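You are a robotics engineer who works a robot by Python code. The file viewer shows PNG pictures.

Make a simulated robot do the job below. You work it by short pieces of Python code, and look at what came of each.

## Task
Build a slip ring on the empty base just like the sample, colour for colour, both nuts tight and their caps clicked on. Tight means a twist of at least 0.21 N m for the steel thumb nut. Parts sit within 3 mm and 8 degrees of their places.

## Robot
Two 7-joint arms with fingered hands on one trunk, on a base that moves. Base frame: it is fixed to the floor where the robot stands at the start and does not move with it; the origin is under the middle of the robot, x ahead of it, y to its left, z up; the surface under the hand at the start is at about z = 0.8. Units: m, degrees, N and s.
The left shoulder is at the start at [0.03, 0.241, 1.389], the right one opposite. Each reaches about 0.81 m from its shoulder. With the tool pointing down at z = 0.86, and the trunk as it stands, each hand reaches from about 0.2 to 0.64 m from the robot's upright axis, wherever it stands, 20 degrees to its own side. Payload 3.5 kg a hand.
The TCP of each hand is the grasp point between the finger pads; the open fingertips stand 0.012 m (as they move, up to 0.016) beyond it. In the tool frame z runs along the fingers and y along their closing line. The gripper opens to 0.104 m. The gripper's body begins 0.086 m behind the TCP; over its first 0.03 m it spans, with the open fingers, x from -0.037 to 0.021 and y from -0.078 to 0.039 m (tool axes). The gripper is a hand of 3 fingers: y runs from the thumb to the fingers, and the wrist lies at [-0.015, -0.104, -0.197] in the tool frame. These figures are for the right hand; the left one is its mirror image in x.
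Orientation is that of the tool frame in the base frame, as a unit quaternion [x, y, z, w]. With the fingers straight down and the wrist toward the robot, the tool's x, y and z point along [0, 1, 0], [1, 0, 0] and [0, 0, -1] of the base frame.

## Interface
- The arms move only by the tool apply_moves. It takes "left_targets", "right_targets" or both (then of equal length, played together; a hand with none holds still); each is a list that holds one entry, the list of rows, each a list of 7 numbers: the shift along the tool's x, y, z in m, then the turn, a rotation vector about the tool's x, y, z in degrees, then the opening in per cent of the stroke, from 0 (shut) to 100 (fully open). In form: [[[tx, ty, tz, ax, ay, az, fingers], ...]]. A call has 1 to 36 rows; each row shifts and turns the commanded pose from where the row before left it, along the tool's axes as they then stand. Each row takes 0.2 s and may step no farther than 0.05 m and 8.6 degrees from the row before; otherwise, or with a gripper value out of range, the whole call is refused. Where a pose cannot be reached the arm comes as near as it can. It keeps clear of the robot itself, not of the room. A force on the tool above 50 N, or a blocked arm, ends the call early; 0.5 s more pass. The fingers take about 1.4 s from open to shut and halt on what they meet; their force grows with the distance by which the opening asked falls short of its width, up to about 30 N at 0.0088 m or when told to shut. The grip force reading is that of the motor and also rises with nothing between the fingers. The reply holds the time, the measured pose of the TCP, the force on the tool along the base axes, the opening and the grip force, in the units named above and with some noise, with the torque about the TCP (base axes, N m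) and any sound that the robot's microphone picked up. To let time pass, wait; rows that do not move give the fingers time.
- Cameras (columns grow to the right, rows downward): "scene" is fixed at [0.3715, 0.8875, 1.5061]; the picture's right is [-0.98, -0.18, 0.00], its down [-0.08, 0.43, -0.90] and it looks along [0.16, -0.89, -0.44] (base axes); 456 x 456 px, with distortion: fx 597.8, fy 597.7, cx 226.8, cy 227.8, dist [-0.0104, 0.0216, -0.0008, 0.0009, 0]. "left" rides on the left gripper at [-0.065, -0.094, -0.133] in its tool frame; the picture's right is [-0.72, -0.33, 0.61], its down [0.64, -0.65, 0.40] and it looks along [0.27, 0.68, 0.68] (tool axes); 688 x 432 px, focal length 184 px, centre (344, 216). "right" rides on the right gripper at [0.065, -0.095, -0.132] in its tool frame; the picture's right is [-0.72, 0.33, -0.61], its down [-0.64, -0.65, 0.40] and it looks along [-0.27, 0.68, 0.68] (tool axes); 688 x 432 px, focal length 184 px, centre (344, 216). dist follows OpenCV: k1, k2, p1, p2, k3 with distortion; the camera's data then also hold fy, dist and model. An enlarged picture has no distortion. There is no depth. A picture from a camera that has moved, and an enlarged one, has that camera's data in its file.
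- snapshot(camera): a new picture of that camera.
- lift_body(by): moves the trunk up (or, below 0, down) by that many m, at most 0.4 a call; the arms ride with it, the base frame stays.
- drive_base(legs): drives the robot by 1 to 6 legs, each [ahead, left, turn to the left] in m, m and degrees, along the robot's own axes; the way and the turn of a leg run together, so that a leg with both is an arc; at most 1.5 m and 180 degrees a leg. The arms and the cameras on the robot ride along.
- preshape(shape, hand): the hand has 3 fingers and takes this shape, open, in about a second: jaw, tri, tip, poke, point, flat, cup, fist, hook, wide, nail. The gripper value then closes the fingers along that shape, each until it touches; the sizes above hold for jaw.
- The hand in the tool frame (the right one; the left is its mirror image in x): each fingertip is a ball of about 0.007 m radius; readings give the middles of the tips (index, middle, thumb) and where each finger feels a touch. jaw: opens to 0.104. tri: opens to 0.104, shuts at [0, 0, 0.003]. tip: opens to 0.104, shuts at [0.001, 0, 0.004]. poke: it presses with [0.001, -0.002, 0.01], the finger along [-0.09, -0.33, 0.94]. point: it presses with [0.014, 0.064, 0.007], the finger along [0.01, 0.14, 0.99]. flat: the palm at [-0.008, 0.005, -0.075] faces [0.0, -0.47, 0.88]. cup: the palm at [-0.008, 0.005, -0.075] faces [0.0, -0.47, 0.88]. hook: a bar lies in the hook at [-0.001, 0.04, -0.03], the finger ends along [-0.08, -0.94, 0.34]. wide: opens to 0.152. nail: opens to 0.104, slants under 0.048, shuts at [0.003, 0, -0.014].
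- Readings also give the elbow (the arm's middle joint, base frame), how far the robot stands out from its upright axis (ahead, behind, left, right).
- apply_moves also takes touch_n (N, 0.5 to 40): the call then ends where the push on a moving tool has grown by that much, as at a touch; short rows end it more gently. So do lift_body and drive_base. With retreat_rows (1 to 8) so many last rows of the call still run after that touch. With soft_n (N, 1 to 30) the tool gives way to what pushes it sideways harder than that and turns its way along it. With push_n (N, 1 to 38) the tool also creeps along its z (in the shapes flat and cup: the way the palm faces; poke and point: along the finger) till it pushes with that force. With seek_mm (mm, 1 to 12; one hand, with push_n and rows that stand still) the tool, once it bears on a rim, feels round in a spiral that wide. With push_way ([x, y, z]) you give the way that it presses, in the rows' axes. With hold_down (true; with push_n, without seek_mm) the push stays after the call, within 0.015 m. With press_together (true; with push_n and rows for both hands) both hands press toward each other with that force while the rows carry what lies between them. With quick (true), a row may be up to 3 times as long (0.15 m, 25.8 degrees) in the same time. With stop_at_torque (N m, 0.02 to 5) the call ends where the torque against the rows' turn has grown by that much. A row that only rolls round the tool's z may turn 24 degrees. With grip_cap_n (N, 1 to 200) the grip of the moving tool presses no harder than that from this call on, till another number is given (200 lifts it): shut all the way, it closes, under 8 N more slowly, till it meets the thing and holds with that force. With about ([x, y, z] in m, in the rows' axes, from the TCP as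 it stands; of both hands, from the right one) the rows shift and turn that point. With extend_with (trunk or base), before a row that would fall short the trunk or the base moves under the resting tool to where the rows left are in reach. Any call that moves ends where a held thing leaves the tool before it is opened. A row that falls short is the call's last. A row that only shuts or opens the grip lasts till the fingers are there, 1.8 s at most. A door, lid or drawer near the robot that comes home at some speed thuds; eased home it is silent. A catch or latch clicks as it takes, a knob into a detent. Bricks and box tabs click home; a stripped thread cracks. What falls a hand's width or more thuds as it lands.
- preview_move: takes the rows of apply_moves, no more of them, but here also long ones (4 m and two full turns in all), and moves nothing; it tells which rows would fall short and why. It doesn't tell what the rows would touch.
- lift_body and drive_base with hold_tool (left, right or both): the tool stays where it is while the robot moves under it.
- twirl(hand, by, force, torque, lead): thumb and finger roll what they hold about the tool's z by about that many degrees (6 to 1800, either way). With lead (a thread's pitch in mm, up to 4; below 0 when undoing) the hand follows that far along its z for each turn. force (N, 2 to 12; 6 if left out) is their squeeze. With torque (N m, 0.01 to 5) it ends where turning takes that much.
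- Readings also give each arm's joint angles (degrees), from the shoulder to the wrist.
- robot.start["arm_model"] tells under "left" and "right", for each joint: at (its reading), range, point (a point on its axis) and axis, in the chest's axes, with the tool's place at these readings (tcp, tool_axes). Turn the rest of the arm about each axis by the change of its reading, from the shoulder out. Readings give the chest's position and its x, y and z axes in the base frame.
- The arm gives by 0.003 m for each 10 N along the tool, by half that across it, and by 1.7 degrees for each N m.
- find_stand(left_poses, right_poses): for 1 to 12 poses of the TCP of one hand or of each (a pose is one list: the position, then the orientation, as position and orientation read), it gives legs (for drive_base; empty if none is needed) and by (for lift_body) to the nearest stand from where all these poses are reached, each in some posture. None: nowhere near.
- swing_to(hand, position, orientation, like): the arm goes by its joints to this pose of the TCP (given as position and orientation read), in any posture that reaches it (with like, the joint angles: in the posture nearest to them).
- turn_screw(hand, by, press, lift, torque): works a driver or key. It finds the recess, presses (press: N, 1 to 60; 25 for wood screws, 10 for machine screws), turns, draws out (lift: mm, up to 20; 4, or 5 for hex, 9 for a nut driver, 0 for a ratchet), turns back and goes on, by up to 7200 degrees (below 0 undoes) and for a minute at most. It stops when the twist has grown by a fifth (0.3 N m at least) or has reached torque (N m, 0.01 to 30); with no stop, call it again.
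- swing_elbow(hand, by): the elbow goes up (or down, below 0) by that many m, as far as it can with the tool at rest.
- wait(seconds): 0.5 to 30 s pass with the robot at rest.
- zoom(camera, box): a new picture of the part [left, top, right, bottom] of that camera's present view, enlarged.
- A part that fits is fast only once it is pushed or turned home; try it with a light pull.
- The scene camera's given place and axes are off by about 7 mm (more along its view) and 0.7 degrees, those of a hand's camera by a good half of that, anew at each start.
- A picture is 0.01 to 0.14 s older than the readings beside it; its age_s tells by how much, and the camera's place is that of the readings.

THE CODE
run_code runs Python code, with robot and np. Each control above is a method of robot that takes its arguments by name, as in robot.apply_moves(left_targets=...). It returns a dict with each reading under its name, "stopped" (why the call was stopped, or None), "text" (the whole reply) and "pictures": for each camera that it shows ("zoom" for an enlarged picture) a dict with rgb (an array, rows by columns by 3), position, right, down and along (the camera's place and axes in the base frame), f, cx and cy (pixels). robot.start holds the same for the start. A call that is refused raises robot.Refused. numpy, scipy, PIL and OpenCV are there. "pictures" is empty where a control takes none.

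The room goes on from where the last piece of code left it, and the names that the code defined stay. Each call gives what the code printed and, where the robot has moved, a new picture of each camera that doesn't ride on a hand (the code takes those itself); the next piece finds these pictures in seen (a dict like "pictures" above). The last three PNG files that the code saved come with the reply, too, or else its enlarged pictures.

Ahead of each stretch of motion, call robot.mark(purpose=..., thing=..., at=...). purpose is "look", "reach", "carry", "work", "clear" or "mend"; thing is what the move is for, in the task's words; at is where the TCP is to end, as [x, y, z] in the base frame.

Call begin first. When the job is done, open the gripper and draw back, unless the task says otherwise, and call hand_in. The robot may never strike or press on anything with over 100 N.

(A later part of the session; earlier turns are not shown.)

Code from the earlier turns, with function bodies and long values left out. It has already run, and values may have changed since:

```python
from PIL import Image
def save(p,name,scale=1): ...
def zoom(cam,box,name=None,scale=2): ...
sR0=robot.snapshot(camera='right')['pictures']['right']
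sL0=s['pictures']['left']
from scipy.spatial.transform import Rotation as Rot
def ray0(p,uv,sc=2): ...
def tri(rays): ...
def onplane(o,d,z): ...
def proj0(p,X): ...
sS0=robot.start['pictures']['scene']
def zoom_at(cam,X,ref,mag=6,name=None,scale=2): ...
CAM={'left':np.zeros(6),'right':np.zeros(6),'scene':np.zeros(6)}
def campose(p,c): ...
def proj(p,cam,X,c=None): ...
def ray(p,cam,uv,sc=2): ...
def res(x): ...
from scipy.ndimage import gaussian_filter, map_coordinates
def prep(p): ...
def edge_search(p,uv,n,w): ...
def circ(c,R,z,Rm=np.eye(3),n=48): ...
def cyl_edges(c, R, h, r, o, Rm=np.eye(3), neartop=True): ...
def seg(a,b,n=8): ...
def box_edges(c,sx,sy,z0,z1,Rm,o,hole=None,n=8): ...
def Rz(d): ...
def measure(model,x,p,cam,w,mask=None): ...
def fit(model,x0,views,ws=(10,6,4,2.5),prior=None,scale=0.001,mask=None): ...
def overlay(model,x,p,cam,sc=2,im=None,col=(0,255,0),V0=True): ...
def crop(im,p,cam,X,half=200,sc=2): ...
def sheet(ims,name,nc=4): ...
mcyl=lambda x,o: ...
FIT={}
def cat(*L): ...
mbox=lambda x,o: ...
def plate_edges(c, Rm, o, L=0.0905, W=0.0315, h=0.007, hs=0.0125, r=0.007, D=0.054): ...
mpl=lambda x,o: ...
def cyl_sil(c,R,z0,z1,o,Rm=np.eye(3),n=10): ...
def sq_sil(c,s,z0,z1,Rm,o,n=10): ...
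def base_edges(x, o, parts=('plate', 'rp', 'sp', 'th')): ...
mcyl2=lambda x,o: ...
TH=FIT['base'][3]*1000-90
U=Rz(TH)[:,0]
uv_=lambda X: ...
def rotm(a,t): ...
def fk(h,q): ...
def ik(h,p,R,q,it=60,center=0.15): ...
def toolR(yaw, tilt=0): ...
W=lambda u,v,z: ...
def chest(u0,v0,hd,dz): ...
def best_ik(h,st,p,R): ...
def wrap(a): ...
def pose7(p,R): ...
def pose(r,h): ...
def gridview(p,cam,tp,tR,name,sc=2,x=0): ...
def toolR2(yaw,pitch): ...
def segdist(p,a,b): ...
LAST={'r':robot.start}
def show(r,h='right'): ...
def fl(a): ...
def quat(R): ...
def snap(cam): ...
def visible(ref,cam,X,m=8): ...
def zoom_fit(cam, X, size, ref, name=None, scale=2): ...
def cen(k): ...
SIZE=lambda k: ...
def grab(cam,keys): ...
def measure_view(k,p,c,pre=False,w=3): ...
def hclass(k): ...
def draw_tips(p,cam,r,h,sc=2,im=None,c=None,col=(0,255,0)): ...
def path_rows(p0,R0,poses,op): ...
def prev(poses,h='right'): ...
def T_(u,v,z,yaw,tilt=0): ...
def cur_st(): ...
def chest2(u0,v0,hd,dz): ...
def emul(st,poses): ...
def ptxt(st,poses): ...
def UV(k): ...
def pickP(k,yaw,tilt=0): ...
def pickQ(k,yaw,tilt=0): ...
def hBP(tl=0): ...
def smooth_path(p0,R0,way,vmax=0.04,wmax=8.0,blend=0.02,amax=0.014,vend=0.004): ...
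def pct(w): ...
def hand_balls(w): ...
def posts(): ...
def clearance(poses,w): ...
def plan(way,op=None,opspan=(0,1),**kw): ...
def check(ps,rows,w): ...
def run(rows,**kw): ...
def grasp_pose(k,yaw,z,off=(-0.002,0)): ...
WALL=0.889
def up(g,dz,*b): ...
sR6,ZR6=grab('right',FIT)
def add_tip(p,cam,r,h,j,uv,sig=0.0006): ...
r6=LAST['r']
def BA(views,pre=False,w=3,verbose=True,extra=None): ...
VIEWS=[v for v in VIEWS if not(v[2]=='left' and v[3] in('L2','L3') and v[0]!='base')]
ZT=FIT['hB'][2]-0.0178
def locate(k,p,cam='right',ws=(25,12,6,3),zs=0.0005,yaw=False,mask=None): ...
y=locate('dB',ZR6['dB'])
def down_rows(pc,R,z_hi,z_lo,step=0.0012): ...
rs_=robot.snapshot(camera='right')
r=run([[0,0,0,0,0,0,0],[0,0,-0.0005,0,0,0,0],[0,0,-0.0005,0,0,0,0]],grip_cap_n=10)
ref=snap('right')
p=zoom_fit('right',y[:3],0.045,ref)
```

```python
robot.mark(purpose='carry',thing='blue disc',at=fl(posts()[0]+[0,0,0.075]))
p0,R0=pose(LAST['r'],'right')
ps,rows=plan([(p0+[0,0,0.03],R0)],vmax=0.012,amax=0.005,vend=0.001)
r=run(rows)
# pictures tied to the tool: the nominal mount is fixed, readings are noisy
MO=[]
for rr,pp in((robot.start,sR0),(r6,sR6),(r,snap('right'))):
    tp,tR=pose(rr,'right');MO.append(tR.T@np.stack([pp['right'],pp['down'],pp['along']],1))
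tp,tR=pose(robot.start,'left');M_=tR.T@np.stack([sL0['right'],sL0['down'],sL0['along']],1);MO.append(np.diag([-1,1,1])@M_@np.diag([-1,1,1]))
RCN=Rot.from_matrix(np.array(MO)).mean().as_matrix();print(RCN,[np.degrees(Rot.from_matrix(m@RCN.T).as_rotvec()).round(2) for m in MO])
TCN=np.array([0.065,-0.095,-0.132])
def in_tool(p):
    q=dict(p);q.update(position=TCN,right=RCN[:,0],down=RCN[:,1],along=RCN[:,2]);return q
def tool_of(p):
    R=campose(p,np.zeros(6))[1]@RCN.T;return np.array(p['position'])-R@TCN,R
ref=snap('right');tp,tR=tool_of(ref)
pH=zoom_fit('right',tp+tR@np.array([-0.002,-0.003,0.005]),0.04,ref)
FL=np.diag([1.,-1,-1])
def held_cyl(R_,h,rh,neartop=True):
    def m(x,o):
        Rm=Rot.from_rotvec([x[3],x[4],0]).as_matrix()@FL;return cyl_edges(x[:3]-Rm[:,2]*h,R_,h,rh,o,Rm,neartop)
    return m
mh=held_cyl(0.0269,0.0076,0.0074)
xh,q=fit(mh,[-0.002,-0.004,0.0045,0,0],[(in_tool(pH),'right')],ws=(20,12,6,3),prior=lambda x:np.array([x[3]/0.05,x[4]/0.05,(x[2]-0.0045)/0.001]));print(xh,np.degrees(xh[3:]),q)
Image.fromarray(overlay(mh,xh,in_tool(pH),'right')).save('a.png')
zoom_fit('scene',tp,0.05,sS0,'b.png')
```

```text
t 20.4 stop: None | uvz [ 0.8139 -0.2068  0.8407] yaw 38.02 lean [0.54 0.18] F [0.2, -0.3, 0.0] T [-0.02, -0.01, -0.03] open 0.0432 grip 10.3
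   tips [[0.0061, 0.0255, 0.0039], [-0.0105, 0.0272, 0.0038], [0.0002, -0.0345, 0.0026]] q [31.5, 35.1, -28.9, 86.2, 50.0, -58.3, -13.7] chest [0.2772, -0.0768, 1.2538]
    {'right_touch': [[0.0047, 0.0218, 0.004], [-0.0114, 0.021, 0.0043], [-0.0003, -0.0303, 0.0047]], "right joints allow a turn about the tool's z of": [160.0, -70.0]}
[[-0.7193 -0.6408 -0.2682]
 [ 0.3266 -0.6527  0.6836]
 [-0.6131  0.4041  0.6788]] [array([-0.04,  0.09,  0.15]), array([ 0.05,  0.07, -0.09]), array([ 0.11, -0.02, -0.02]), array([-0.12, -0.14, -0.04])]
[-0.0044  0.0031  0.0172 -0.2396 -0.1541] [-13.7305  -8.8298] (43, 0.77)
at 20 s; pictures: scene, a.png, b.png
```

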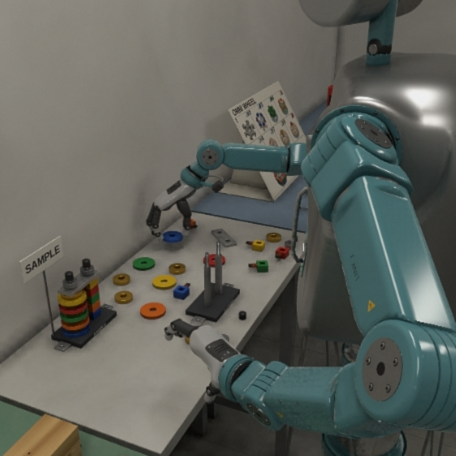

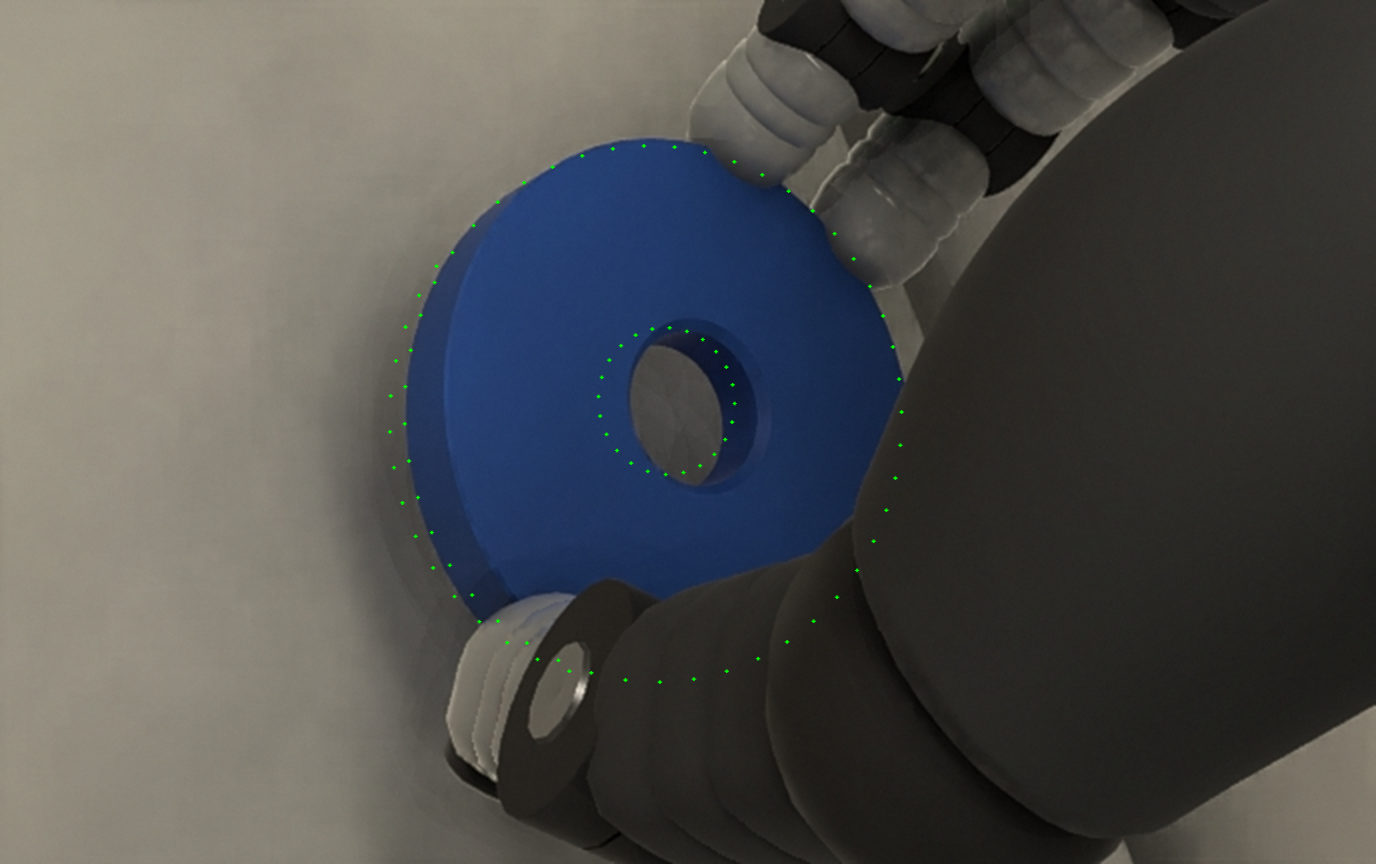

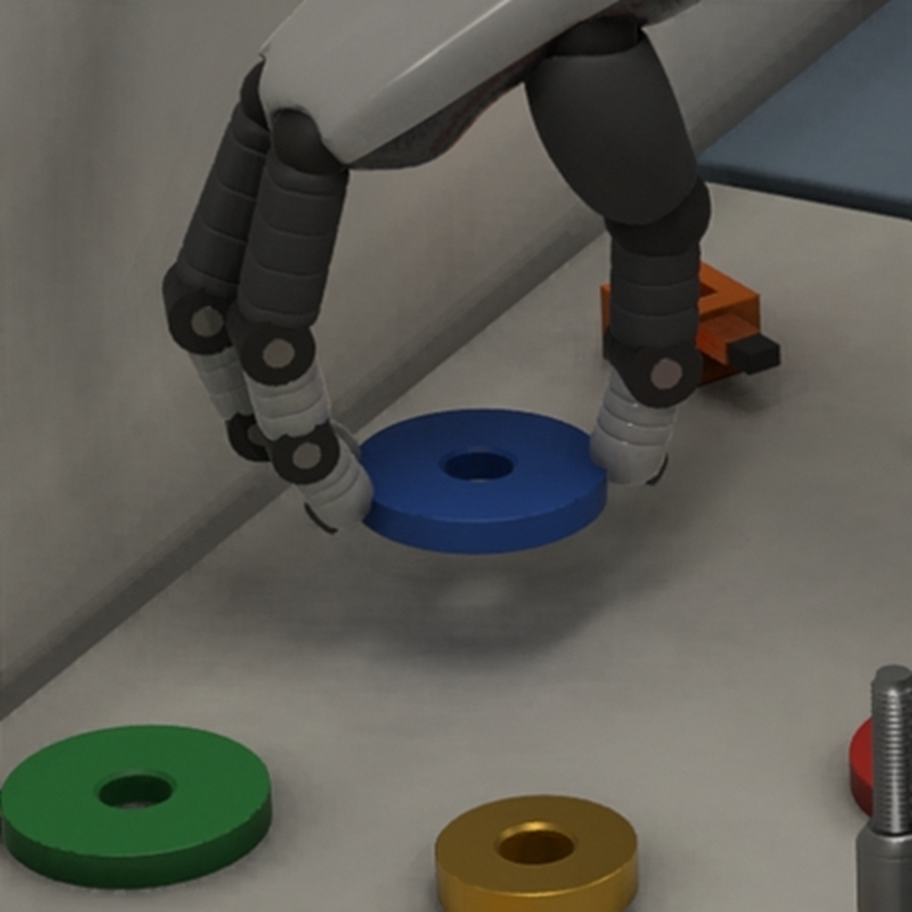

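```python
def grad_imgs(p,sig):
    key='gr%g'%sig
    if key not in p:
        im=np.sqrt(np.asarray(p['rgb']).astype(np.float32)+5)
        p[key]=(gaussian_filter(im,(sig,sig,0),order=(0,1,0)),gaussian_filter(im,(sig,sig,0),order=(1,0,0)))
    return p[key]
def coarse_xy(model,x0,views,rng=0.006,step=0.0004,mask=None,axes=None,sig=1.5):
    axes=np.eye(3)[:2] if axes is None else np.array(axes)
    gr=np.arange(-rng,rng+1e-9,step);D=np.stack(np.meshgrid(*[gr]*len(axes)),-1).reshape(-1,len(axes))@axes;S=np.zeros(len(D))
    for p,cam in views:
        o=campose(p,CAM[cam])[0];P,T,V=model(np.array(x0,float),o);uv=proj(p,cam,P)
        if mask is not None: V=V&mask(P,uv,o)
        P,T,uv=P[V],T[V],uv[V];t=proj(p,cam,P+1e-4*T)-uv;t/=np.linalg.norm(t,axis=1)[:,None]
        q=np.round(proj(p,cam,P[None]+D[:,None])).astype(int);gx,gy=grad_imgs(p,sig);H,W_=gx.shape[:2]
        ins=(q[...,0]>=0)&(q[...,0]<W_)&(q[...,1]>=0)&(q[...,1]<H);a,b=np.clip(q[...,1],0,H-1),np.clip(q[...,0],0,W_-1)
        gn=np.linalg.norm(-gx[a,b]*t[None,:,1,None]+gy[a,b]*t[None,:,0,None],axis=-1);gt=np.linalg.norm(gx[a,b]*t[None,:,0,None]+gy[a,b]*t[None,:,1,None],axis=-1)
        S+=(np.sqrt(np.maximum(gn-gt,0))*ins).sum(1)
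    x=np.array(x0,float);x[:3]+=D[S.argmax()];return x
def occl_mask(B):
    def m(P,uv,o):
        d=P-o;L=np.linalg.norm(d,axis=1);d=d/L[:,None];c=B[:,:3]-o;t=np.clip(d@c.T,0,L[:,None]+0.002)
        dist=np.linalg.norm(t[...,None]*d[:,None]-c[None],axis=-1);return (dist>B[:,3]+0.0005).all(1)
    return m
def finger_balls(r,h='right'):
    B=[];T=np.array(r[h+'_fingertips']);w=T[0,1]-T[2,1]-0.014;yk=0.035+0.03*w/0.104
    for t,xk in((T[0],0.014),(T[1],-0.018)):
        for s_ in np.linspace(0,1,10):B.append([*(t*(1-s_)+s_*np.array([xk,yk,-0.037])),0.0075+0.001*s_])
    mid=np.array([0,T[2,1]*0.55-0.018,-0.04])
    for s_ in np.linspace(0,1,10):B.append([*(T[2]*(1-s_)+s_*mid),0.008+0.002*s_])
    for s_ in np.linspace(0,1,8):B.append([*(mid*(1-s_)+s_*np.array([0,-0.032,-0.075])),0.010+0.005*np.sin(min(s_*2.2,2))])
    return np.array(B)
def measure(model,x,p,cam,w,mask=None):
    o,_=campose(p,CAM[cam]);P,T,V=model(x,o)
    uv=proj(p,cam,P);t=proj(p,cam,P+1e-4*T)-uv;t/=np.linalg.norm(t,axis=1)[:,None]+1e-12
    n=np.stack([-t[:,1],t[:,0]],1)
    q,ok,st=edge_search(p,uv,n,w);ok&=V
    if mask is not None: ok&=mask(P,uv,o)
    return q,n,ok
def edge_search(p,uv,n,w):
    if 'g2' not in p: p['g2']=gaussian_filter(np.sqrt(np.asarray(p['rgb']).astype(np.float32)+20)*22,(0.8,0.8,0))
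    g=p['g2'];t=np.arange(-w-1,w+1.01,0.25)
    pts=uv[:,None,:]+t[None,:,None]*n[:,None,:];tang=np.stack([-n[:,1],n[:,0]],1);prof=0
    for s_ in(-2,-1,0,1,2):
        q=pts+s_*tang[:,None,:]
        prof=prof+np.stack([map_coordinates(g[...,c],[q[...,1],q[...,0]],order=1,mode='nearest') for c in range(3)],-1)/5
    d=np.linalg.norm(prof[:,8:]-prof[:,:-8],axis=-1)/2;tt=t[4:-4];dw=d*np.exp(-0.5*(tt/(w*0.9))**2)
    i=np.clip(dw.argmax(1),1,len(tt)-2);a=np.arange(len(i));y0,y1,y2=d[a,i-1],d[a,i],d[a,i+1]
    off=np.clip(0.5*(y0-y2)/(y0-2*y1+y2-1e-9),-1,1);H,W_=g.shape[:2]
    ok=(uv[:,0]>w+2)&(uv[:,0]<W_-w-3)&(uv[:,1]>w+2)&(uv[:,1]<H-w-3)&(y1>2)&(i>1)&(i<len(tt)-2)
    return uv+n*(tt[i]+0.25*off)[:,None],ok,y1
def fit_held(m,x0,p,zs=0.001,ts=0.06,rng=0.006):
    mk=occl_mask(finger_balls(LAST['r']));v=[(in_tool(p),'right')]
    x=coarse_xy(m,x0,v,mask=mk,rng=rng);x0=np.array(x0,float)
    x,q=fit(m,x,v,ws=(5,4,3,2),mask=mk,prior=lambda x:np.r_[(x[3:]-x0[3:])/ts,(x[2]-x0[2])/zs]*0.5)
    print('in hand',(x[:3]*1000).round(2),np.degrees(x[3:]).round(2),q);return x
mh=held_cyl(0.0269,0.0076,0.0079)
xh=fit_held(mh,[-0.002,-0.004,0.0040,0,0],pH)
Image.fromarray(overlay(mh,xh,in_tool(pH),'right')).save('a.png')
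```

```text
in hand [-3.07 -0.81  7.47] [-2.08  0.1 ] (53, 0.21)
at 20 s; pictures: a.png
```

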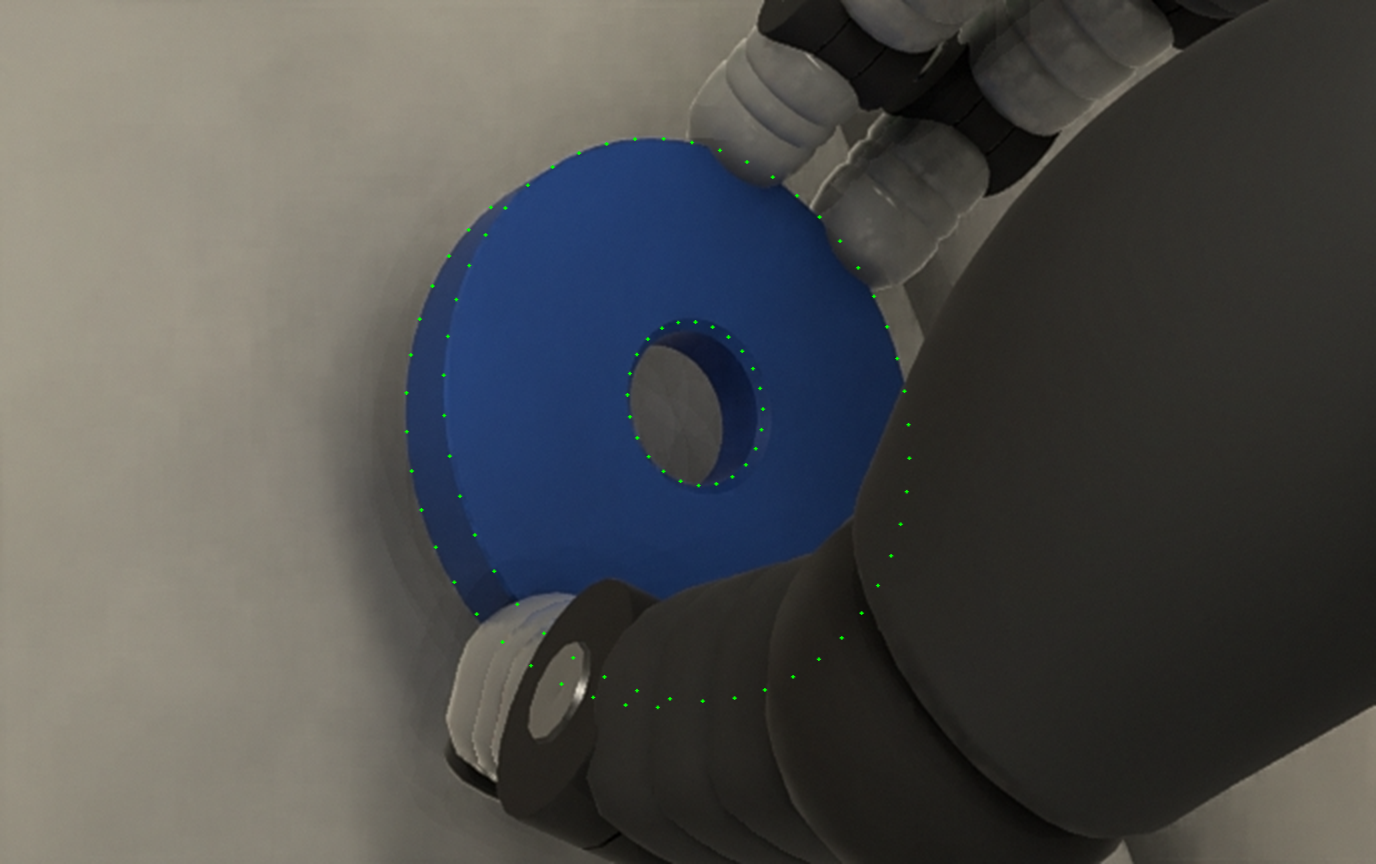

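```python
def clearance(poses,w,held=None):
    B=hand_balls(w);rp,sp=posts();out={}
    if held is not None: B=np.vstack([B,held])
    sm=rp+W(0.204,0.184,0),sp+W(0.204,0.184,0)
    obs=[('rp',rp,0.007,0.126),('sp',sp,0.008,0.126),('sample_r',sm[0],0.028,0.132),('sample_s',sm[1],0.024,0.132),('stack',rp,0.027,STACK['r']),('stack_s',sp,0.018,STACK['s'])]
    dense=[]
    for (a,Ra),(b,Rb) in zip(poses[:1]+poses[:-1],poses):
        rv=Rot.from_matrix(Rb@Ra.T).as_rotvec()
        for t in(.25,.5,.75,1): dense.append((a+(b-a)*t,Rot.from_rotvec(rv*t).as_matrix()@Ra))
    for p,R in dense:
        X=p+B[:,:3]@R.T
        for n,c,r_,h in obs:
            d=np.hypot(np.maximum(np.linalg.norm(X[:,:2]-c[:2],axis=1)-r_,0),np.maximum(X[:,2]-c[2]-h,0))-B[:,3];out[n]=min(out.get(n,9),d.min())
        out['wall']=min(out.get('wall',9),(WALL-X@U-B[:,3]).min())
    return {k:round(float(v)*1000) for k,v in out.items() if v<0.03}
STACK={'r':0.0,'s':0.0}
def disc_balls(c,R_,zb):
    a=np.arange(16)*np.pi/8
    return np.array([[c[0]+q*np.cos(t),c[1]+q*np.sin(t),zb-0.003,0.003] for q in(R_-0.003,R_/2) for t in a])
def check(ps,rows,w,held=None):
    t=robot.preview_move(right_targets=[rows[:36]])['text'].split('\n')[0][:260]
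    c=clearance([pose(LAST['r'],'right')]+ps,w,held);print(len(rows),'rows; clear',c,'|',t)
    return 'every row' in t and len(rows)<=36 and min(list(c.values())+[99])>2
rp,sp=posts();ZP=rp[2]+0.126-0.001
inh=np.array([-0.002,-0.004,0.012])
Rp=toolR2(TH+18,0.7);hov=np.r_[rp[:2],ZP+0.007]-Rp@inh
p0,R0=pose(LAST['r'],'right')
ps,rows=plan([(W(0.77,-0.16,0.93),toolR2(TH+33,0.7),0.06),(hov+W(0.05,-0.045,0.016),toolR2(TH+21,0.7),0.04),(hov+[0,0,0.008],Rp,0.01),(hov,Rp)])
if check(ps,rows,0.047,disc_balls(inh,0.027,0.012)):
    r=run(rows);print('aim',uv_(hov))
def look3(X,size=0.05):
    return [(zoom_fit(c,X,size,sS0 if c=='scene' else snap(c)),c) for c in('scene','left','right')]
V3=look3(np.r_[rp[:2],ZP-0.005])
for (p,c),n in zip(V3,'abc'): Image.fromarray(overlay(base_edges,FIT['base'],p,c)).save(n+'.png')
```

```text
12 rows; clear {'rp': 8, 'sp': 19, 'wall': 17} | every row is in reach
t 22.7 stop: stopped in row 10 (right hand): the held thing left the tool; the commanded pose is now the measured one | uvz [ 0.6803 -0.0591  0.9665] yaw 22.62 lean [0.92 0.57] F [0.3, 0.3, 0.3] T [-0.01, 0.02, -0.01] open 0.0206 grip 0.1
   tips [[0.0059, 0.0161, 0.0034], [-0.0102, 0.0168, 0.0036], [-0.0002, -0.0186, 0.0034]] q [31.3, 21.7, -39.9, 130.0, 16.9, -99.5, 35.0] chest [0.2774, -0.0772, 1.2538]
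    {"right joints allow a turn about the tool's z of": [40.0, -230.0], 'heard': 'thud', 'stopped in row 10 (right hand)': 'the held thing left the tool; the commanded pose is now the measured one'}
aim [0.6113 0.0065 0.9565]
at 23 s; pictures: scene, a.png, b.png, c.png
```

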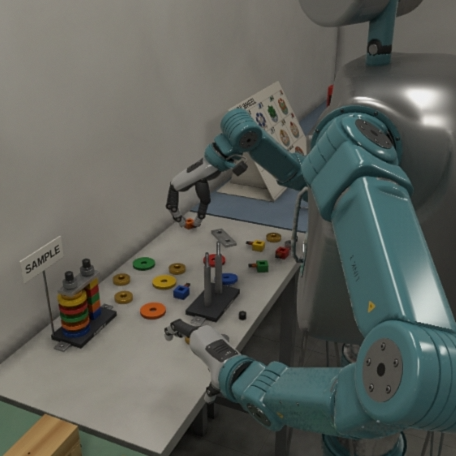

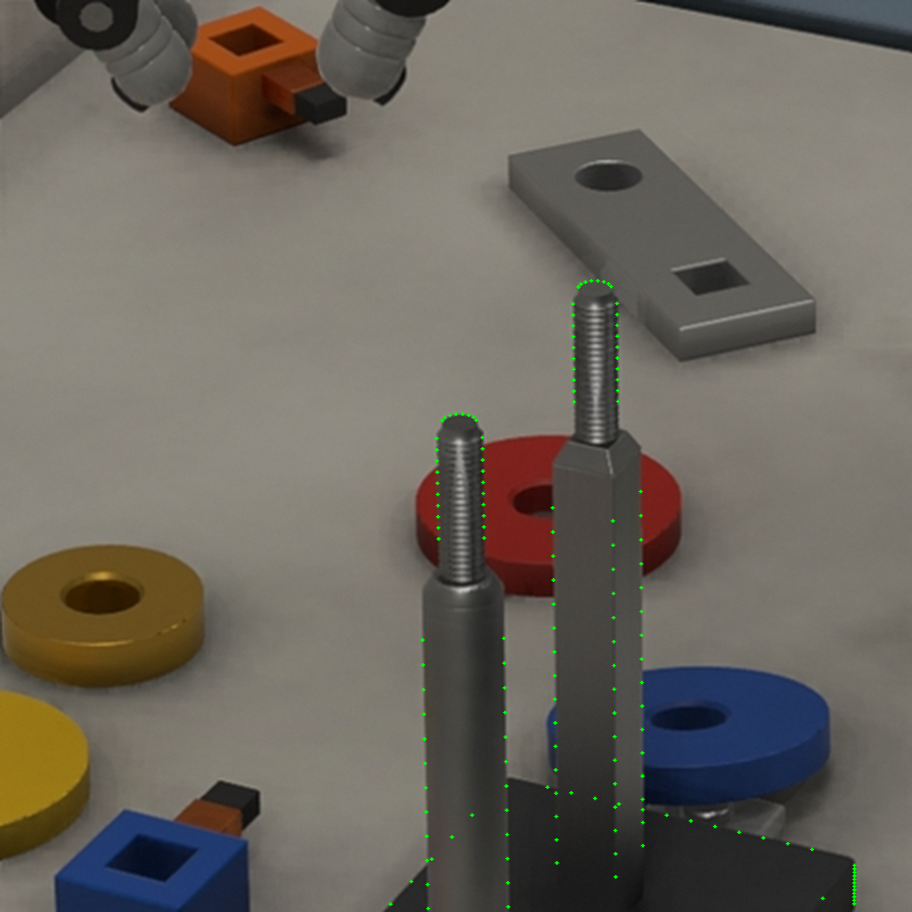

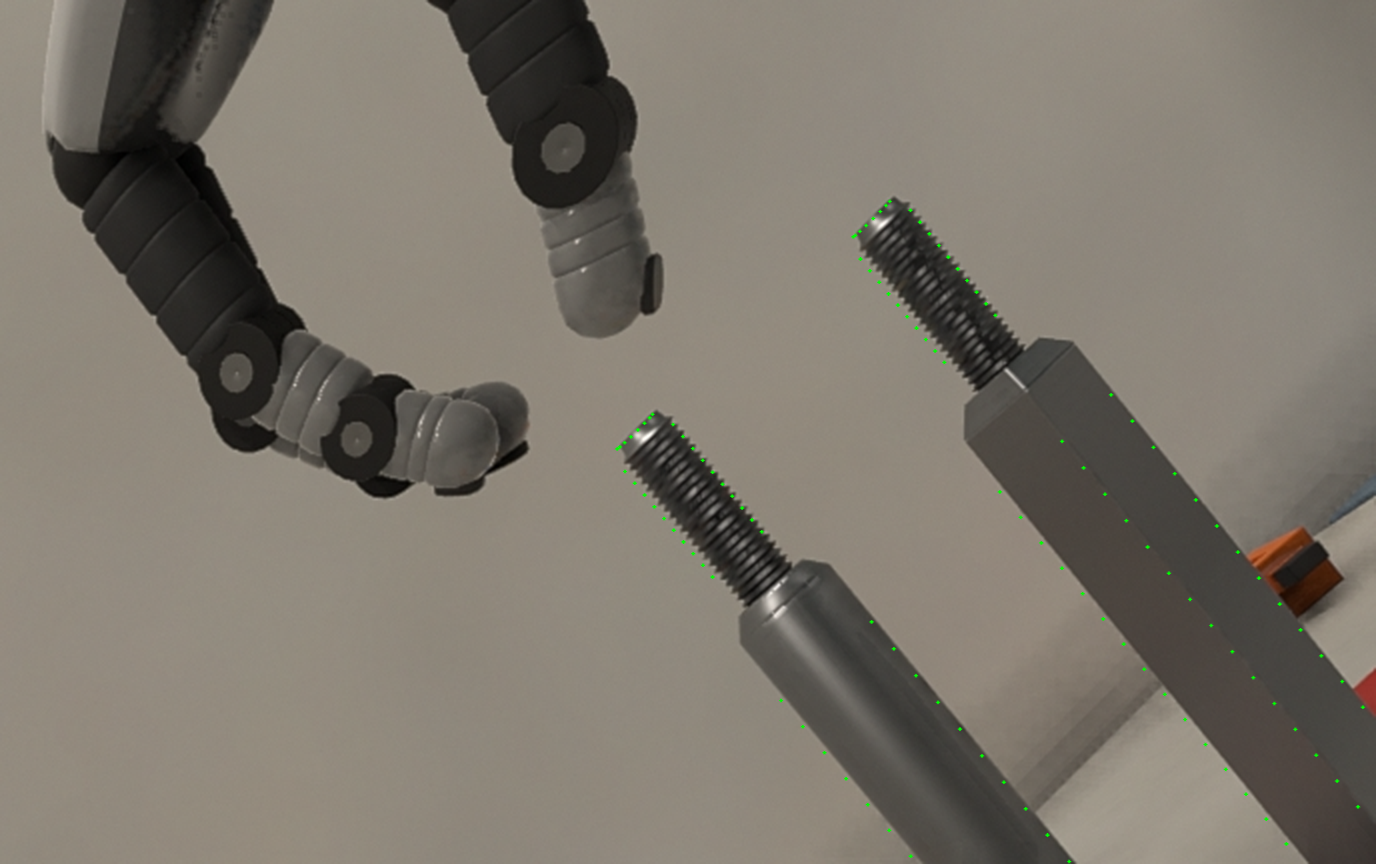

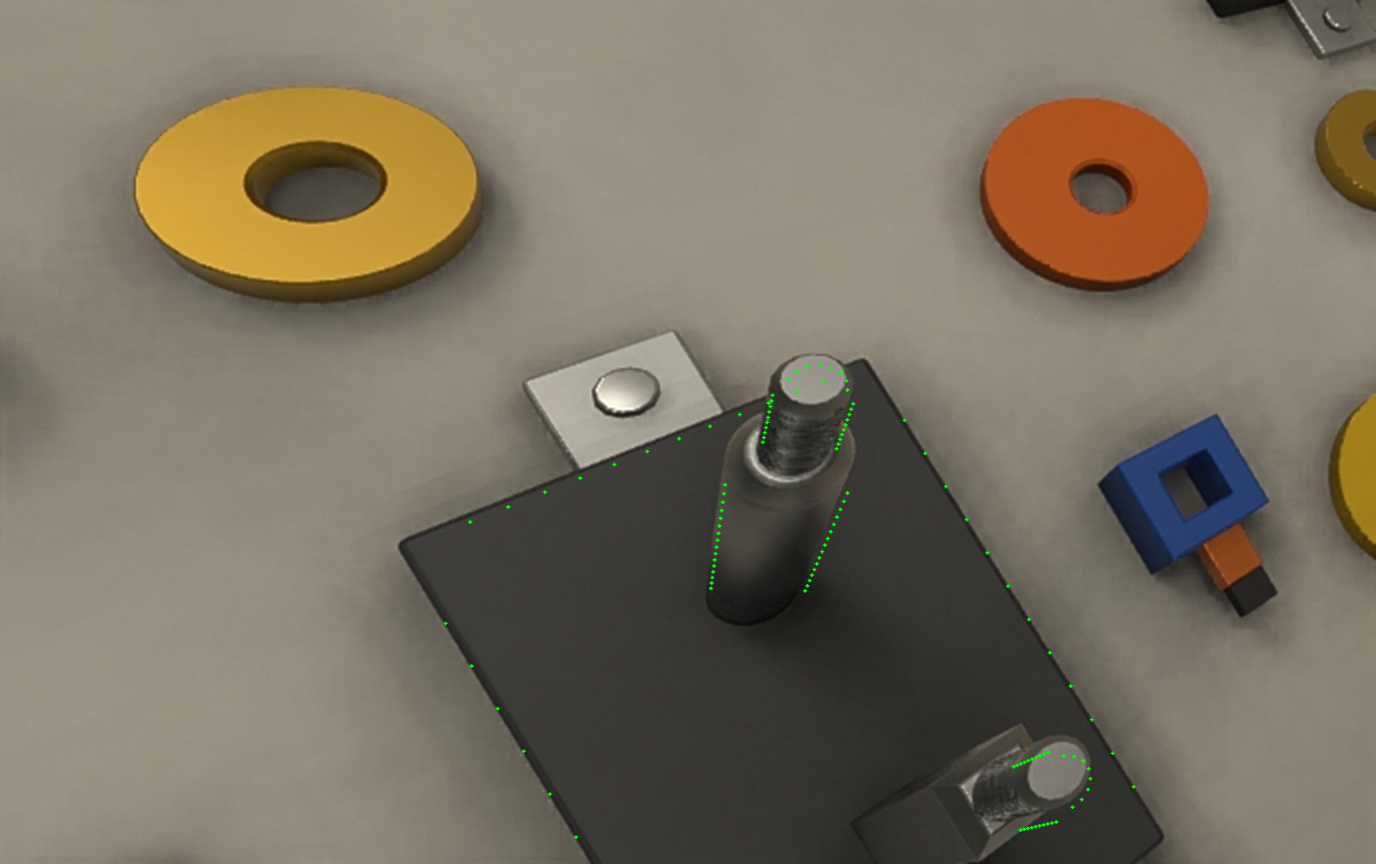

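```python
r7=LAST['r'];sR7,ZR7=grab('right',[k for k in FIT if k!='dB']);save(sR7,'a.png',2)
X=onplane(*ray(V3[0][0],'scene',(688,717)),ZT+0.0075);print(uv_(X))
pd=[(zoom_fit(c,X,0.06,sS0 if c=='scene' else snap(c)),c) for c in('scene','left','right')]
save(pd[2][0],'b.png',2);zoom('scene',[100,205,310,360],'c.png')
```

```text
[ 0.6246 -0.124   0.8088]
at 23 s; pictures: a.png, b.png, c.png
```

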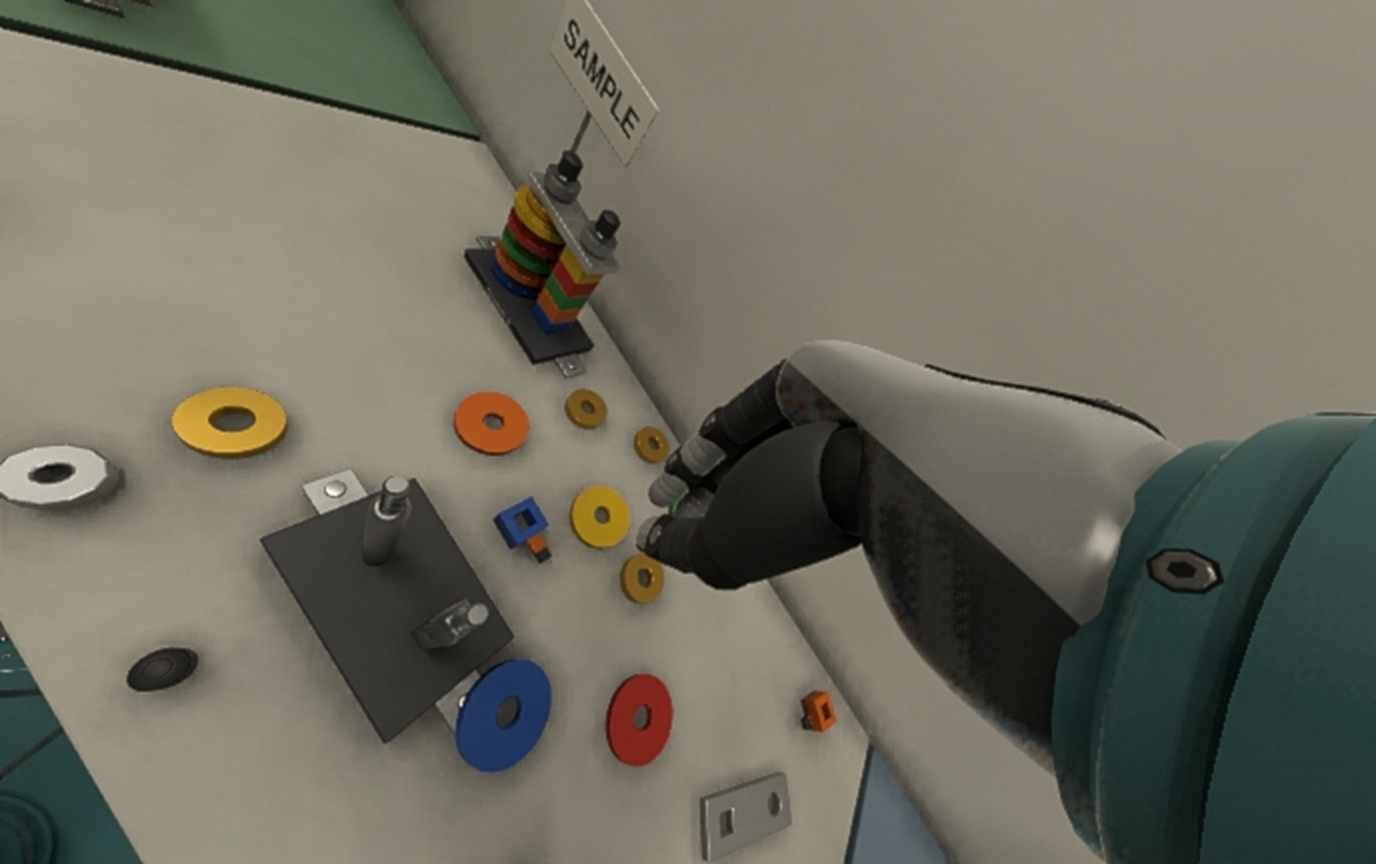

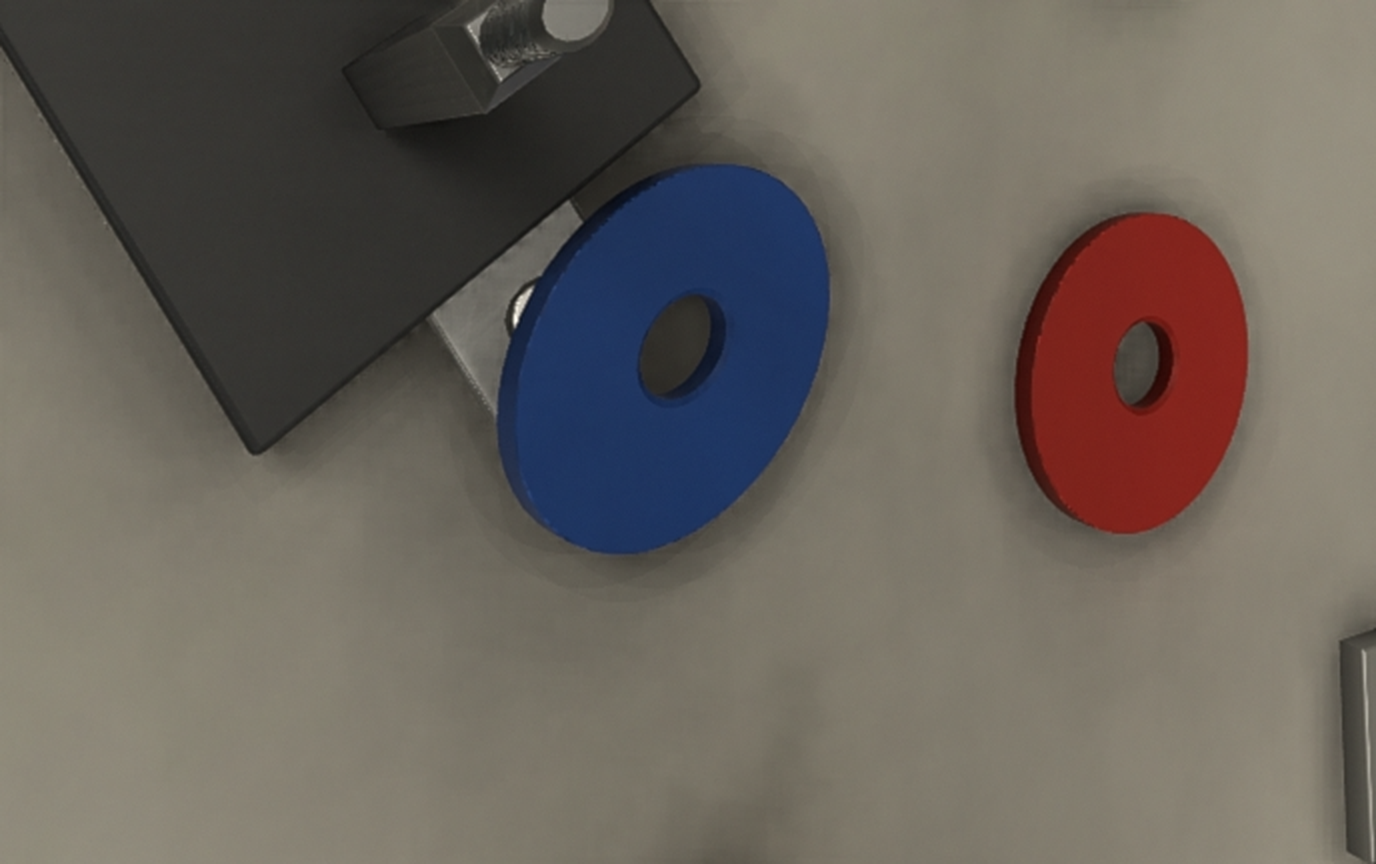

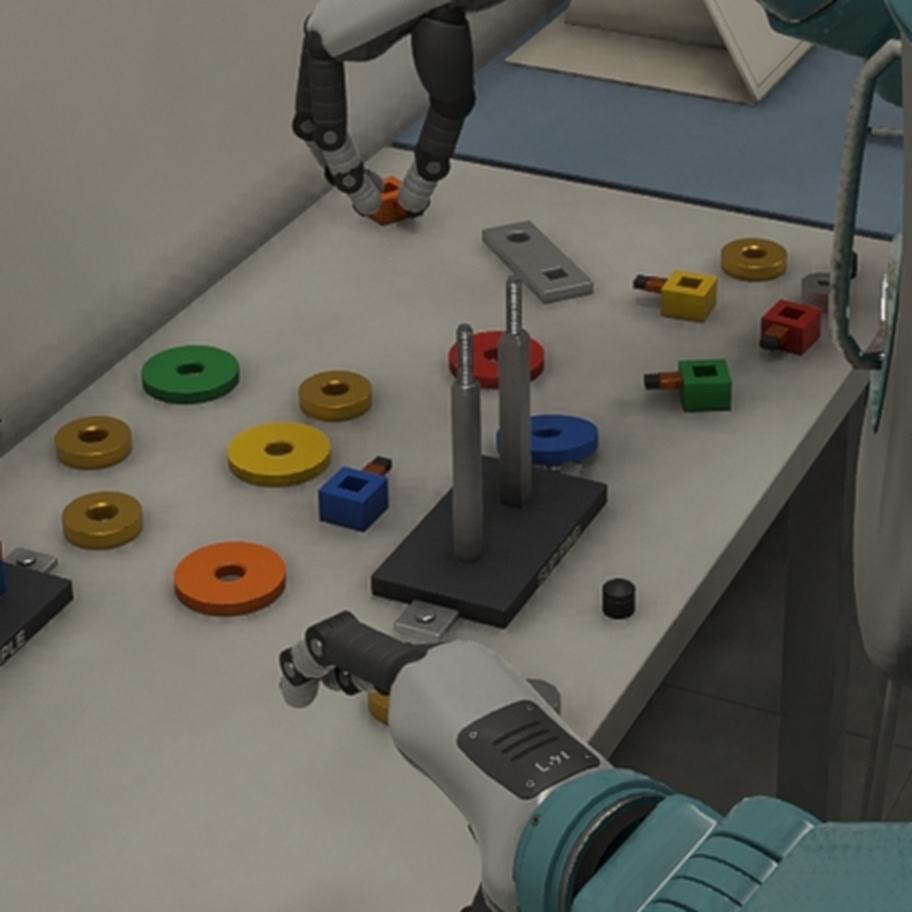

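```python
for k,p in ZR7.items():
    if k in('base','dR','dO','rA','rB','hB','dY','plate','cap1'):VIEWS.append((k,p,'right','R7'))
VIEWS.append(('base',V3[2][0],'right','R7'));VIEWS.append(('base',V3[1][0],'left','L7'));VIEWS.append(('base',V3[0][0],'scene','S'))
BA(VIEWS,pre=(12,6,3),verbose=2);ZT=FIT['hB'][2]-0.0178;print(ZT)
def free_cyl(R_,h,rh=0):
    def m(x,o):
        Rm=Rot.from_rotvec([x[3],x[4],0]).as_matrix();return cyl_edges(x[:3]-Rm[:,2]*h,R_,h,rh,o,Rm)
    return m
mf=free_cyl(0.0268,0.0074)
X,_=tri([ray(V3[0][0],'scene',(688,717)),ray(pd[2][0],'right',(686,347))]);print(uv_(X),_)
rv=np.radians(8)*U
vv=[pd[0],pd[2]]
xd,q=fit(mf,[*X,rv[0],rv[1]],vv,ws=(10,6,4,2.5));nrm=Rot.from_rotvec([xd[3],xd[4],0]).as_matrix()[:,2];print(uv_(xd[:3]),np.degrees(uv_(nrm)),q)
for (p,c),n in zip(pd,'abc'): Image.fromarray(overlay(mf,xd,p,c)).save(n+'.png')
```

```text
left [3.04 2.58 3.78] [ 0.223 -0.086 -0.208] sd [0.75 0.49 0.6 ] [0.059 0.057 0.056]
right [ 6.23 -2.72 10.56] [ 0.125 -0.311 -0.451] sd [0.38 0.47 0.63] [0.045 0.04  0.047]
scene [ 4.91 -2.33  2.59] [-0.021  0.211  0.207] sd [1.23 0.56 0.73] [0.013 0.049 0.026]
  L0 [0.31 0.56 0.16] [-0.027  0.037  0.041]
  L1 [-0.08  0.22  0.09] [-0.112 -0.048  0.056]
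  L2 [-0.04 -0.41 -0.12] [ 0.089  0.02  -0.066]
  L3 [ 0.18 -0.26 -0.34] [ 0.077  0.1   -0.009]
  L5 [-0.35 -0.08  0.22] [-0.018 -0.113 -0.03 ]
  R0 [-0.55  0.46  1.09] [-0.016  0.019 -0.005]
  R2 [-1.13 -0.12 -0.25] [-0.004 -0.113 -0.016]
  R3 [-0.12 -1.05 -0.25] [ 0.096 -0.104  0.013]
  R4 [-0.59 -0.2   0.5 ] [ 0.018 -0.023 -0.027]
  R5 [ 0.2  -0.13 -0.77] [ 0.003 -0.072  0.071]
  R6 [ 0.8   0.14 -1.29] [-0.062  0.085 -0.007]
  R7 [1.01 0.89 1.01] [-0.033  0.137 -0.041]
cost 847 123 base [ 0.6077 -0.0234  0.8124] 75.55 [0.4255 0.5136 0.0796] {'base': 0.8124, 'cap': 0.8142, 'd': 0.8085, 'h': 0.819, 'nut': 0.8147, 'plate': 0.8088, 'r': 0.8105}
tips [[1.5, -0.1], [-0.8, 0.7], [-0.4, 0.7]]
0.8011774459191138
[ 0.62   -0.1153  0.8144] [np.float64(0.2), np.float64(0.2)]
[ 0.6199 -0.1152  0.8145] [ 6.4539 -8.2378 56.332 ] (122, 0.45)
at 23 s; pictures: a.png, b.png, c.png
```

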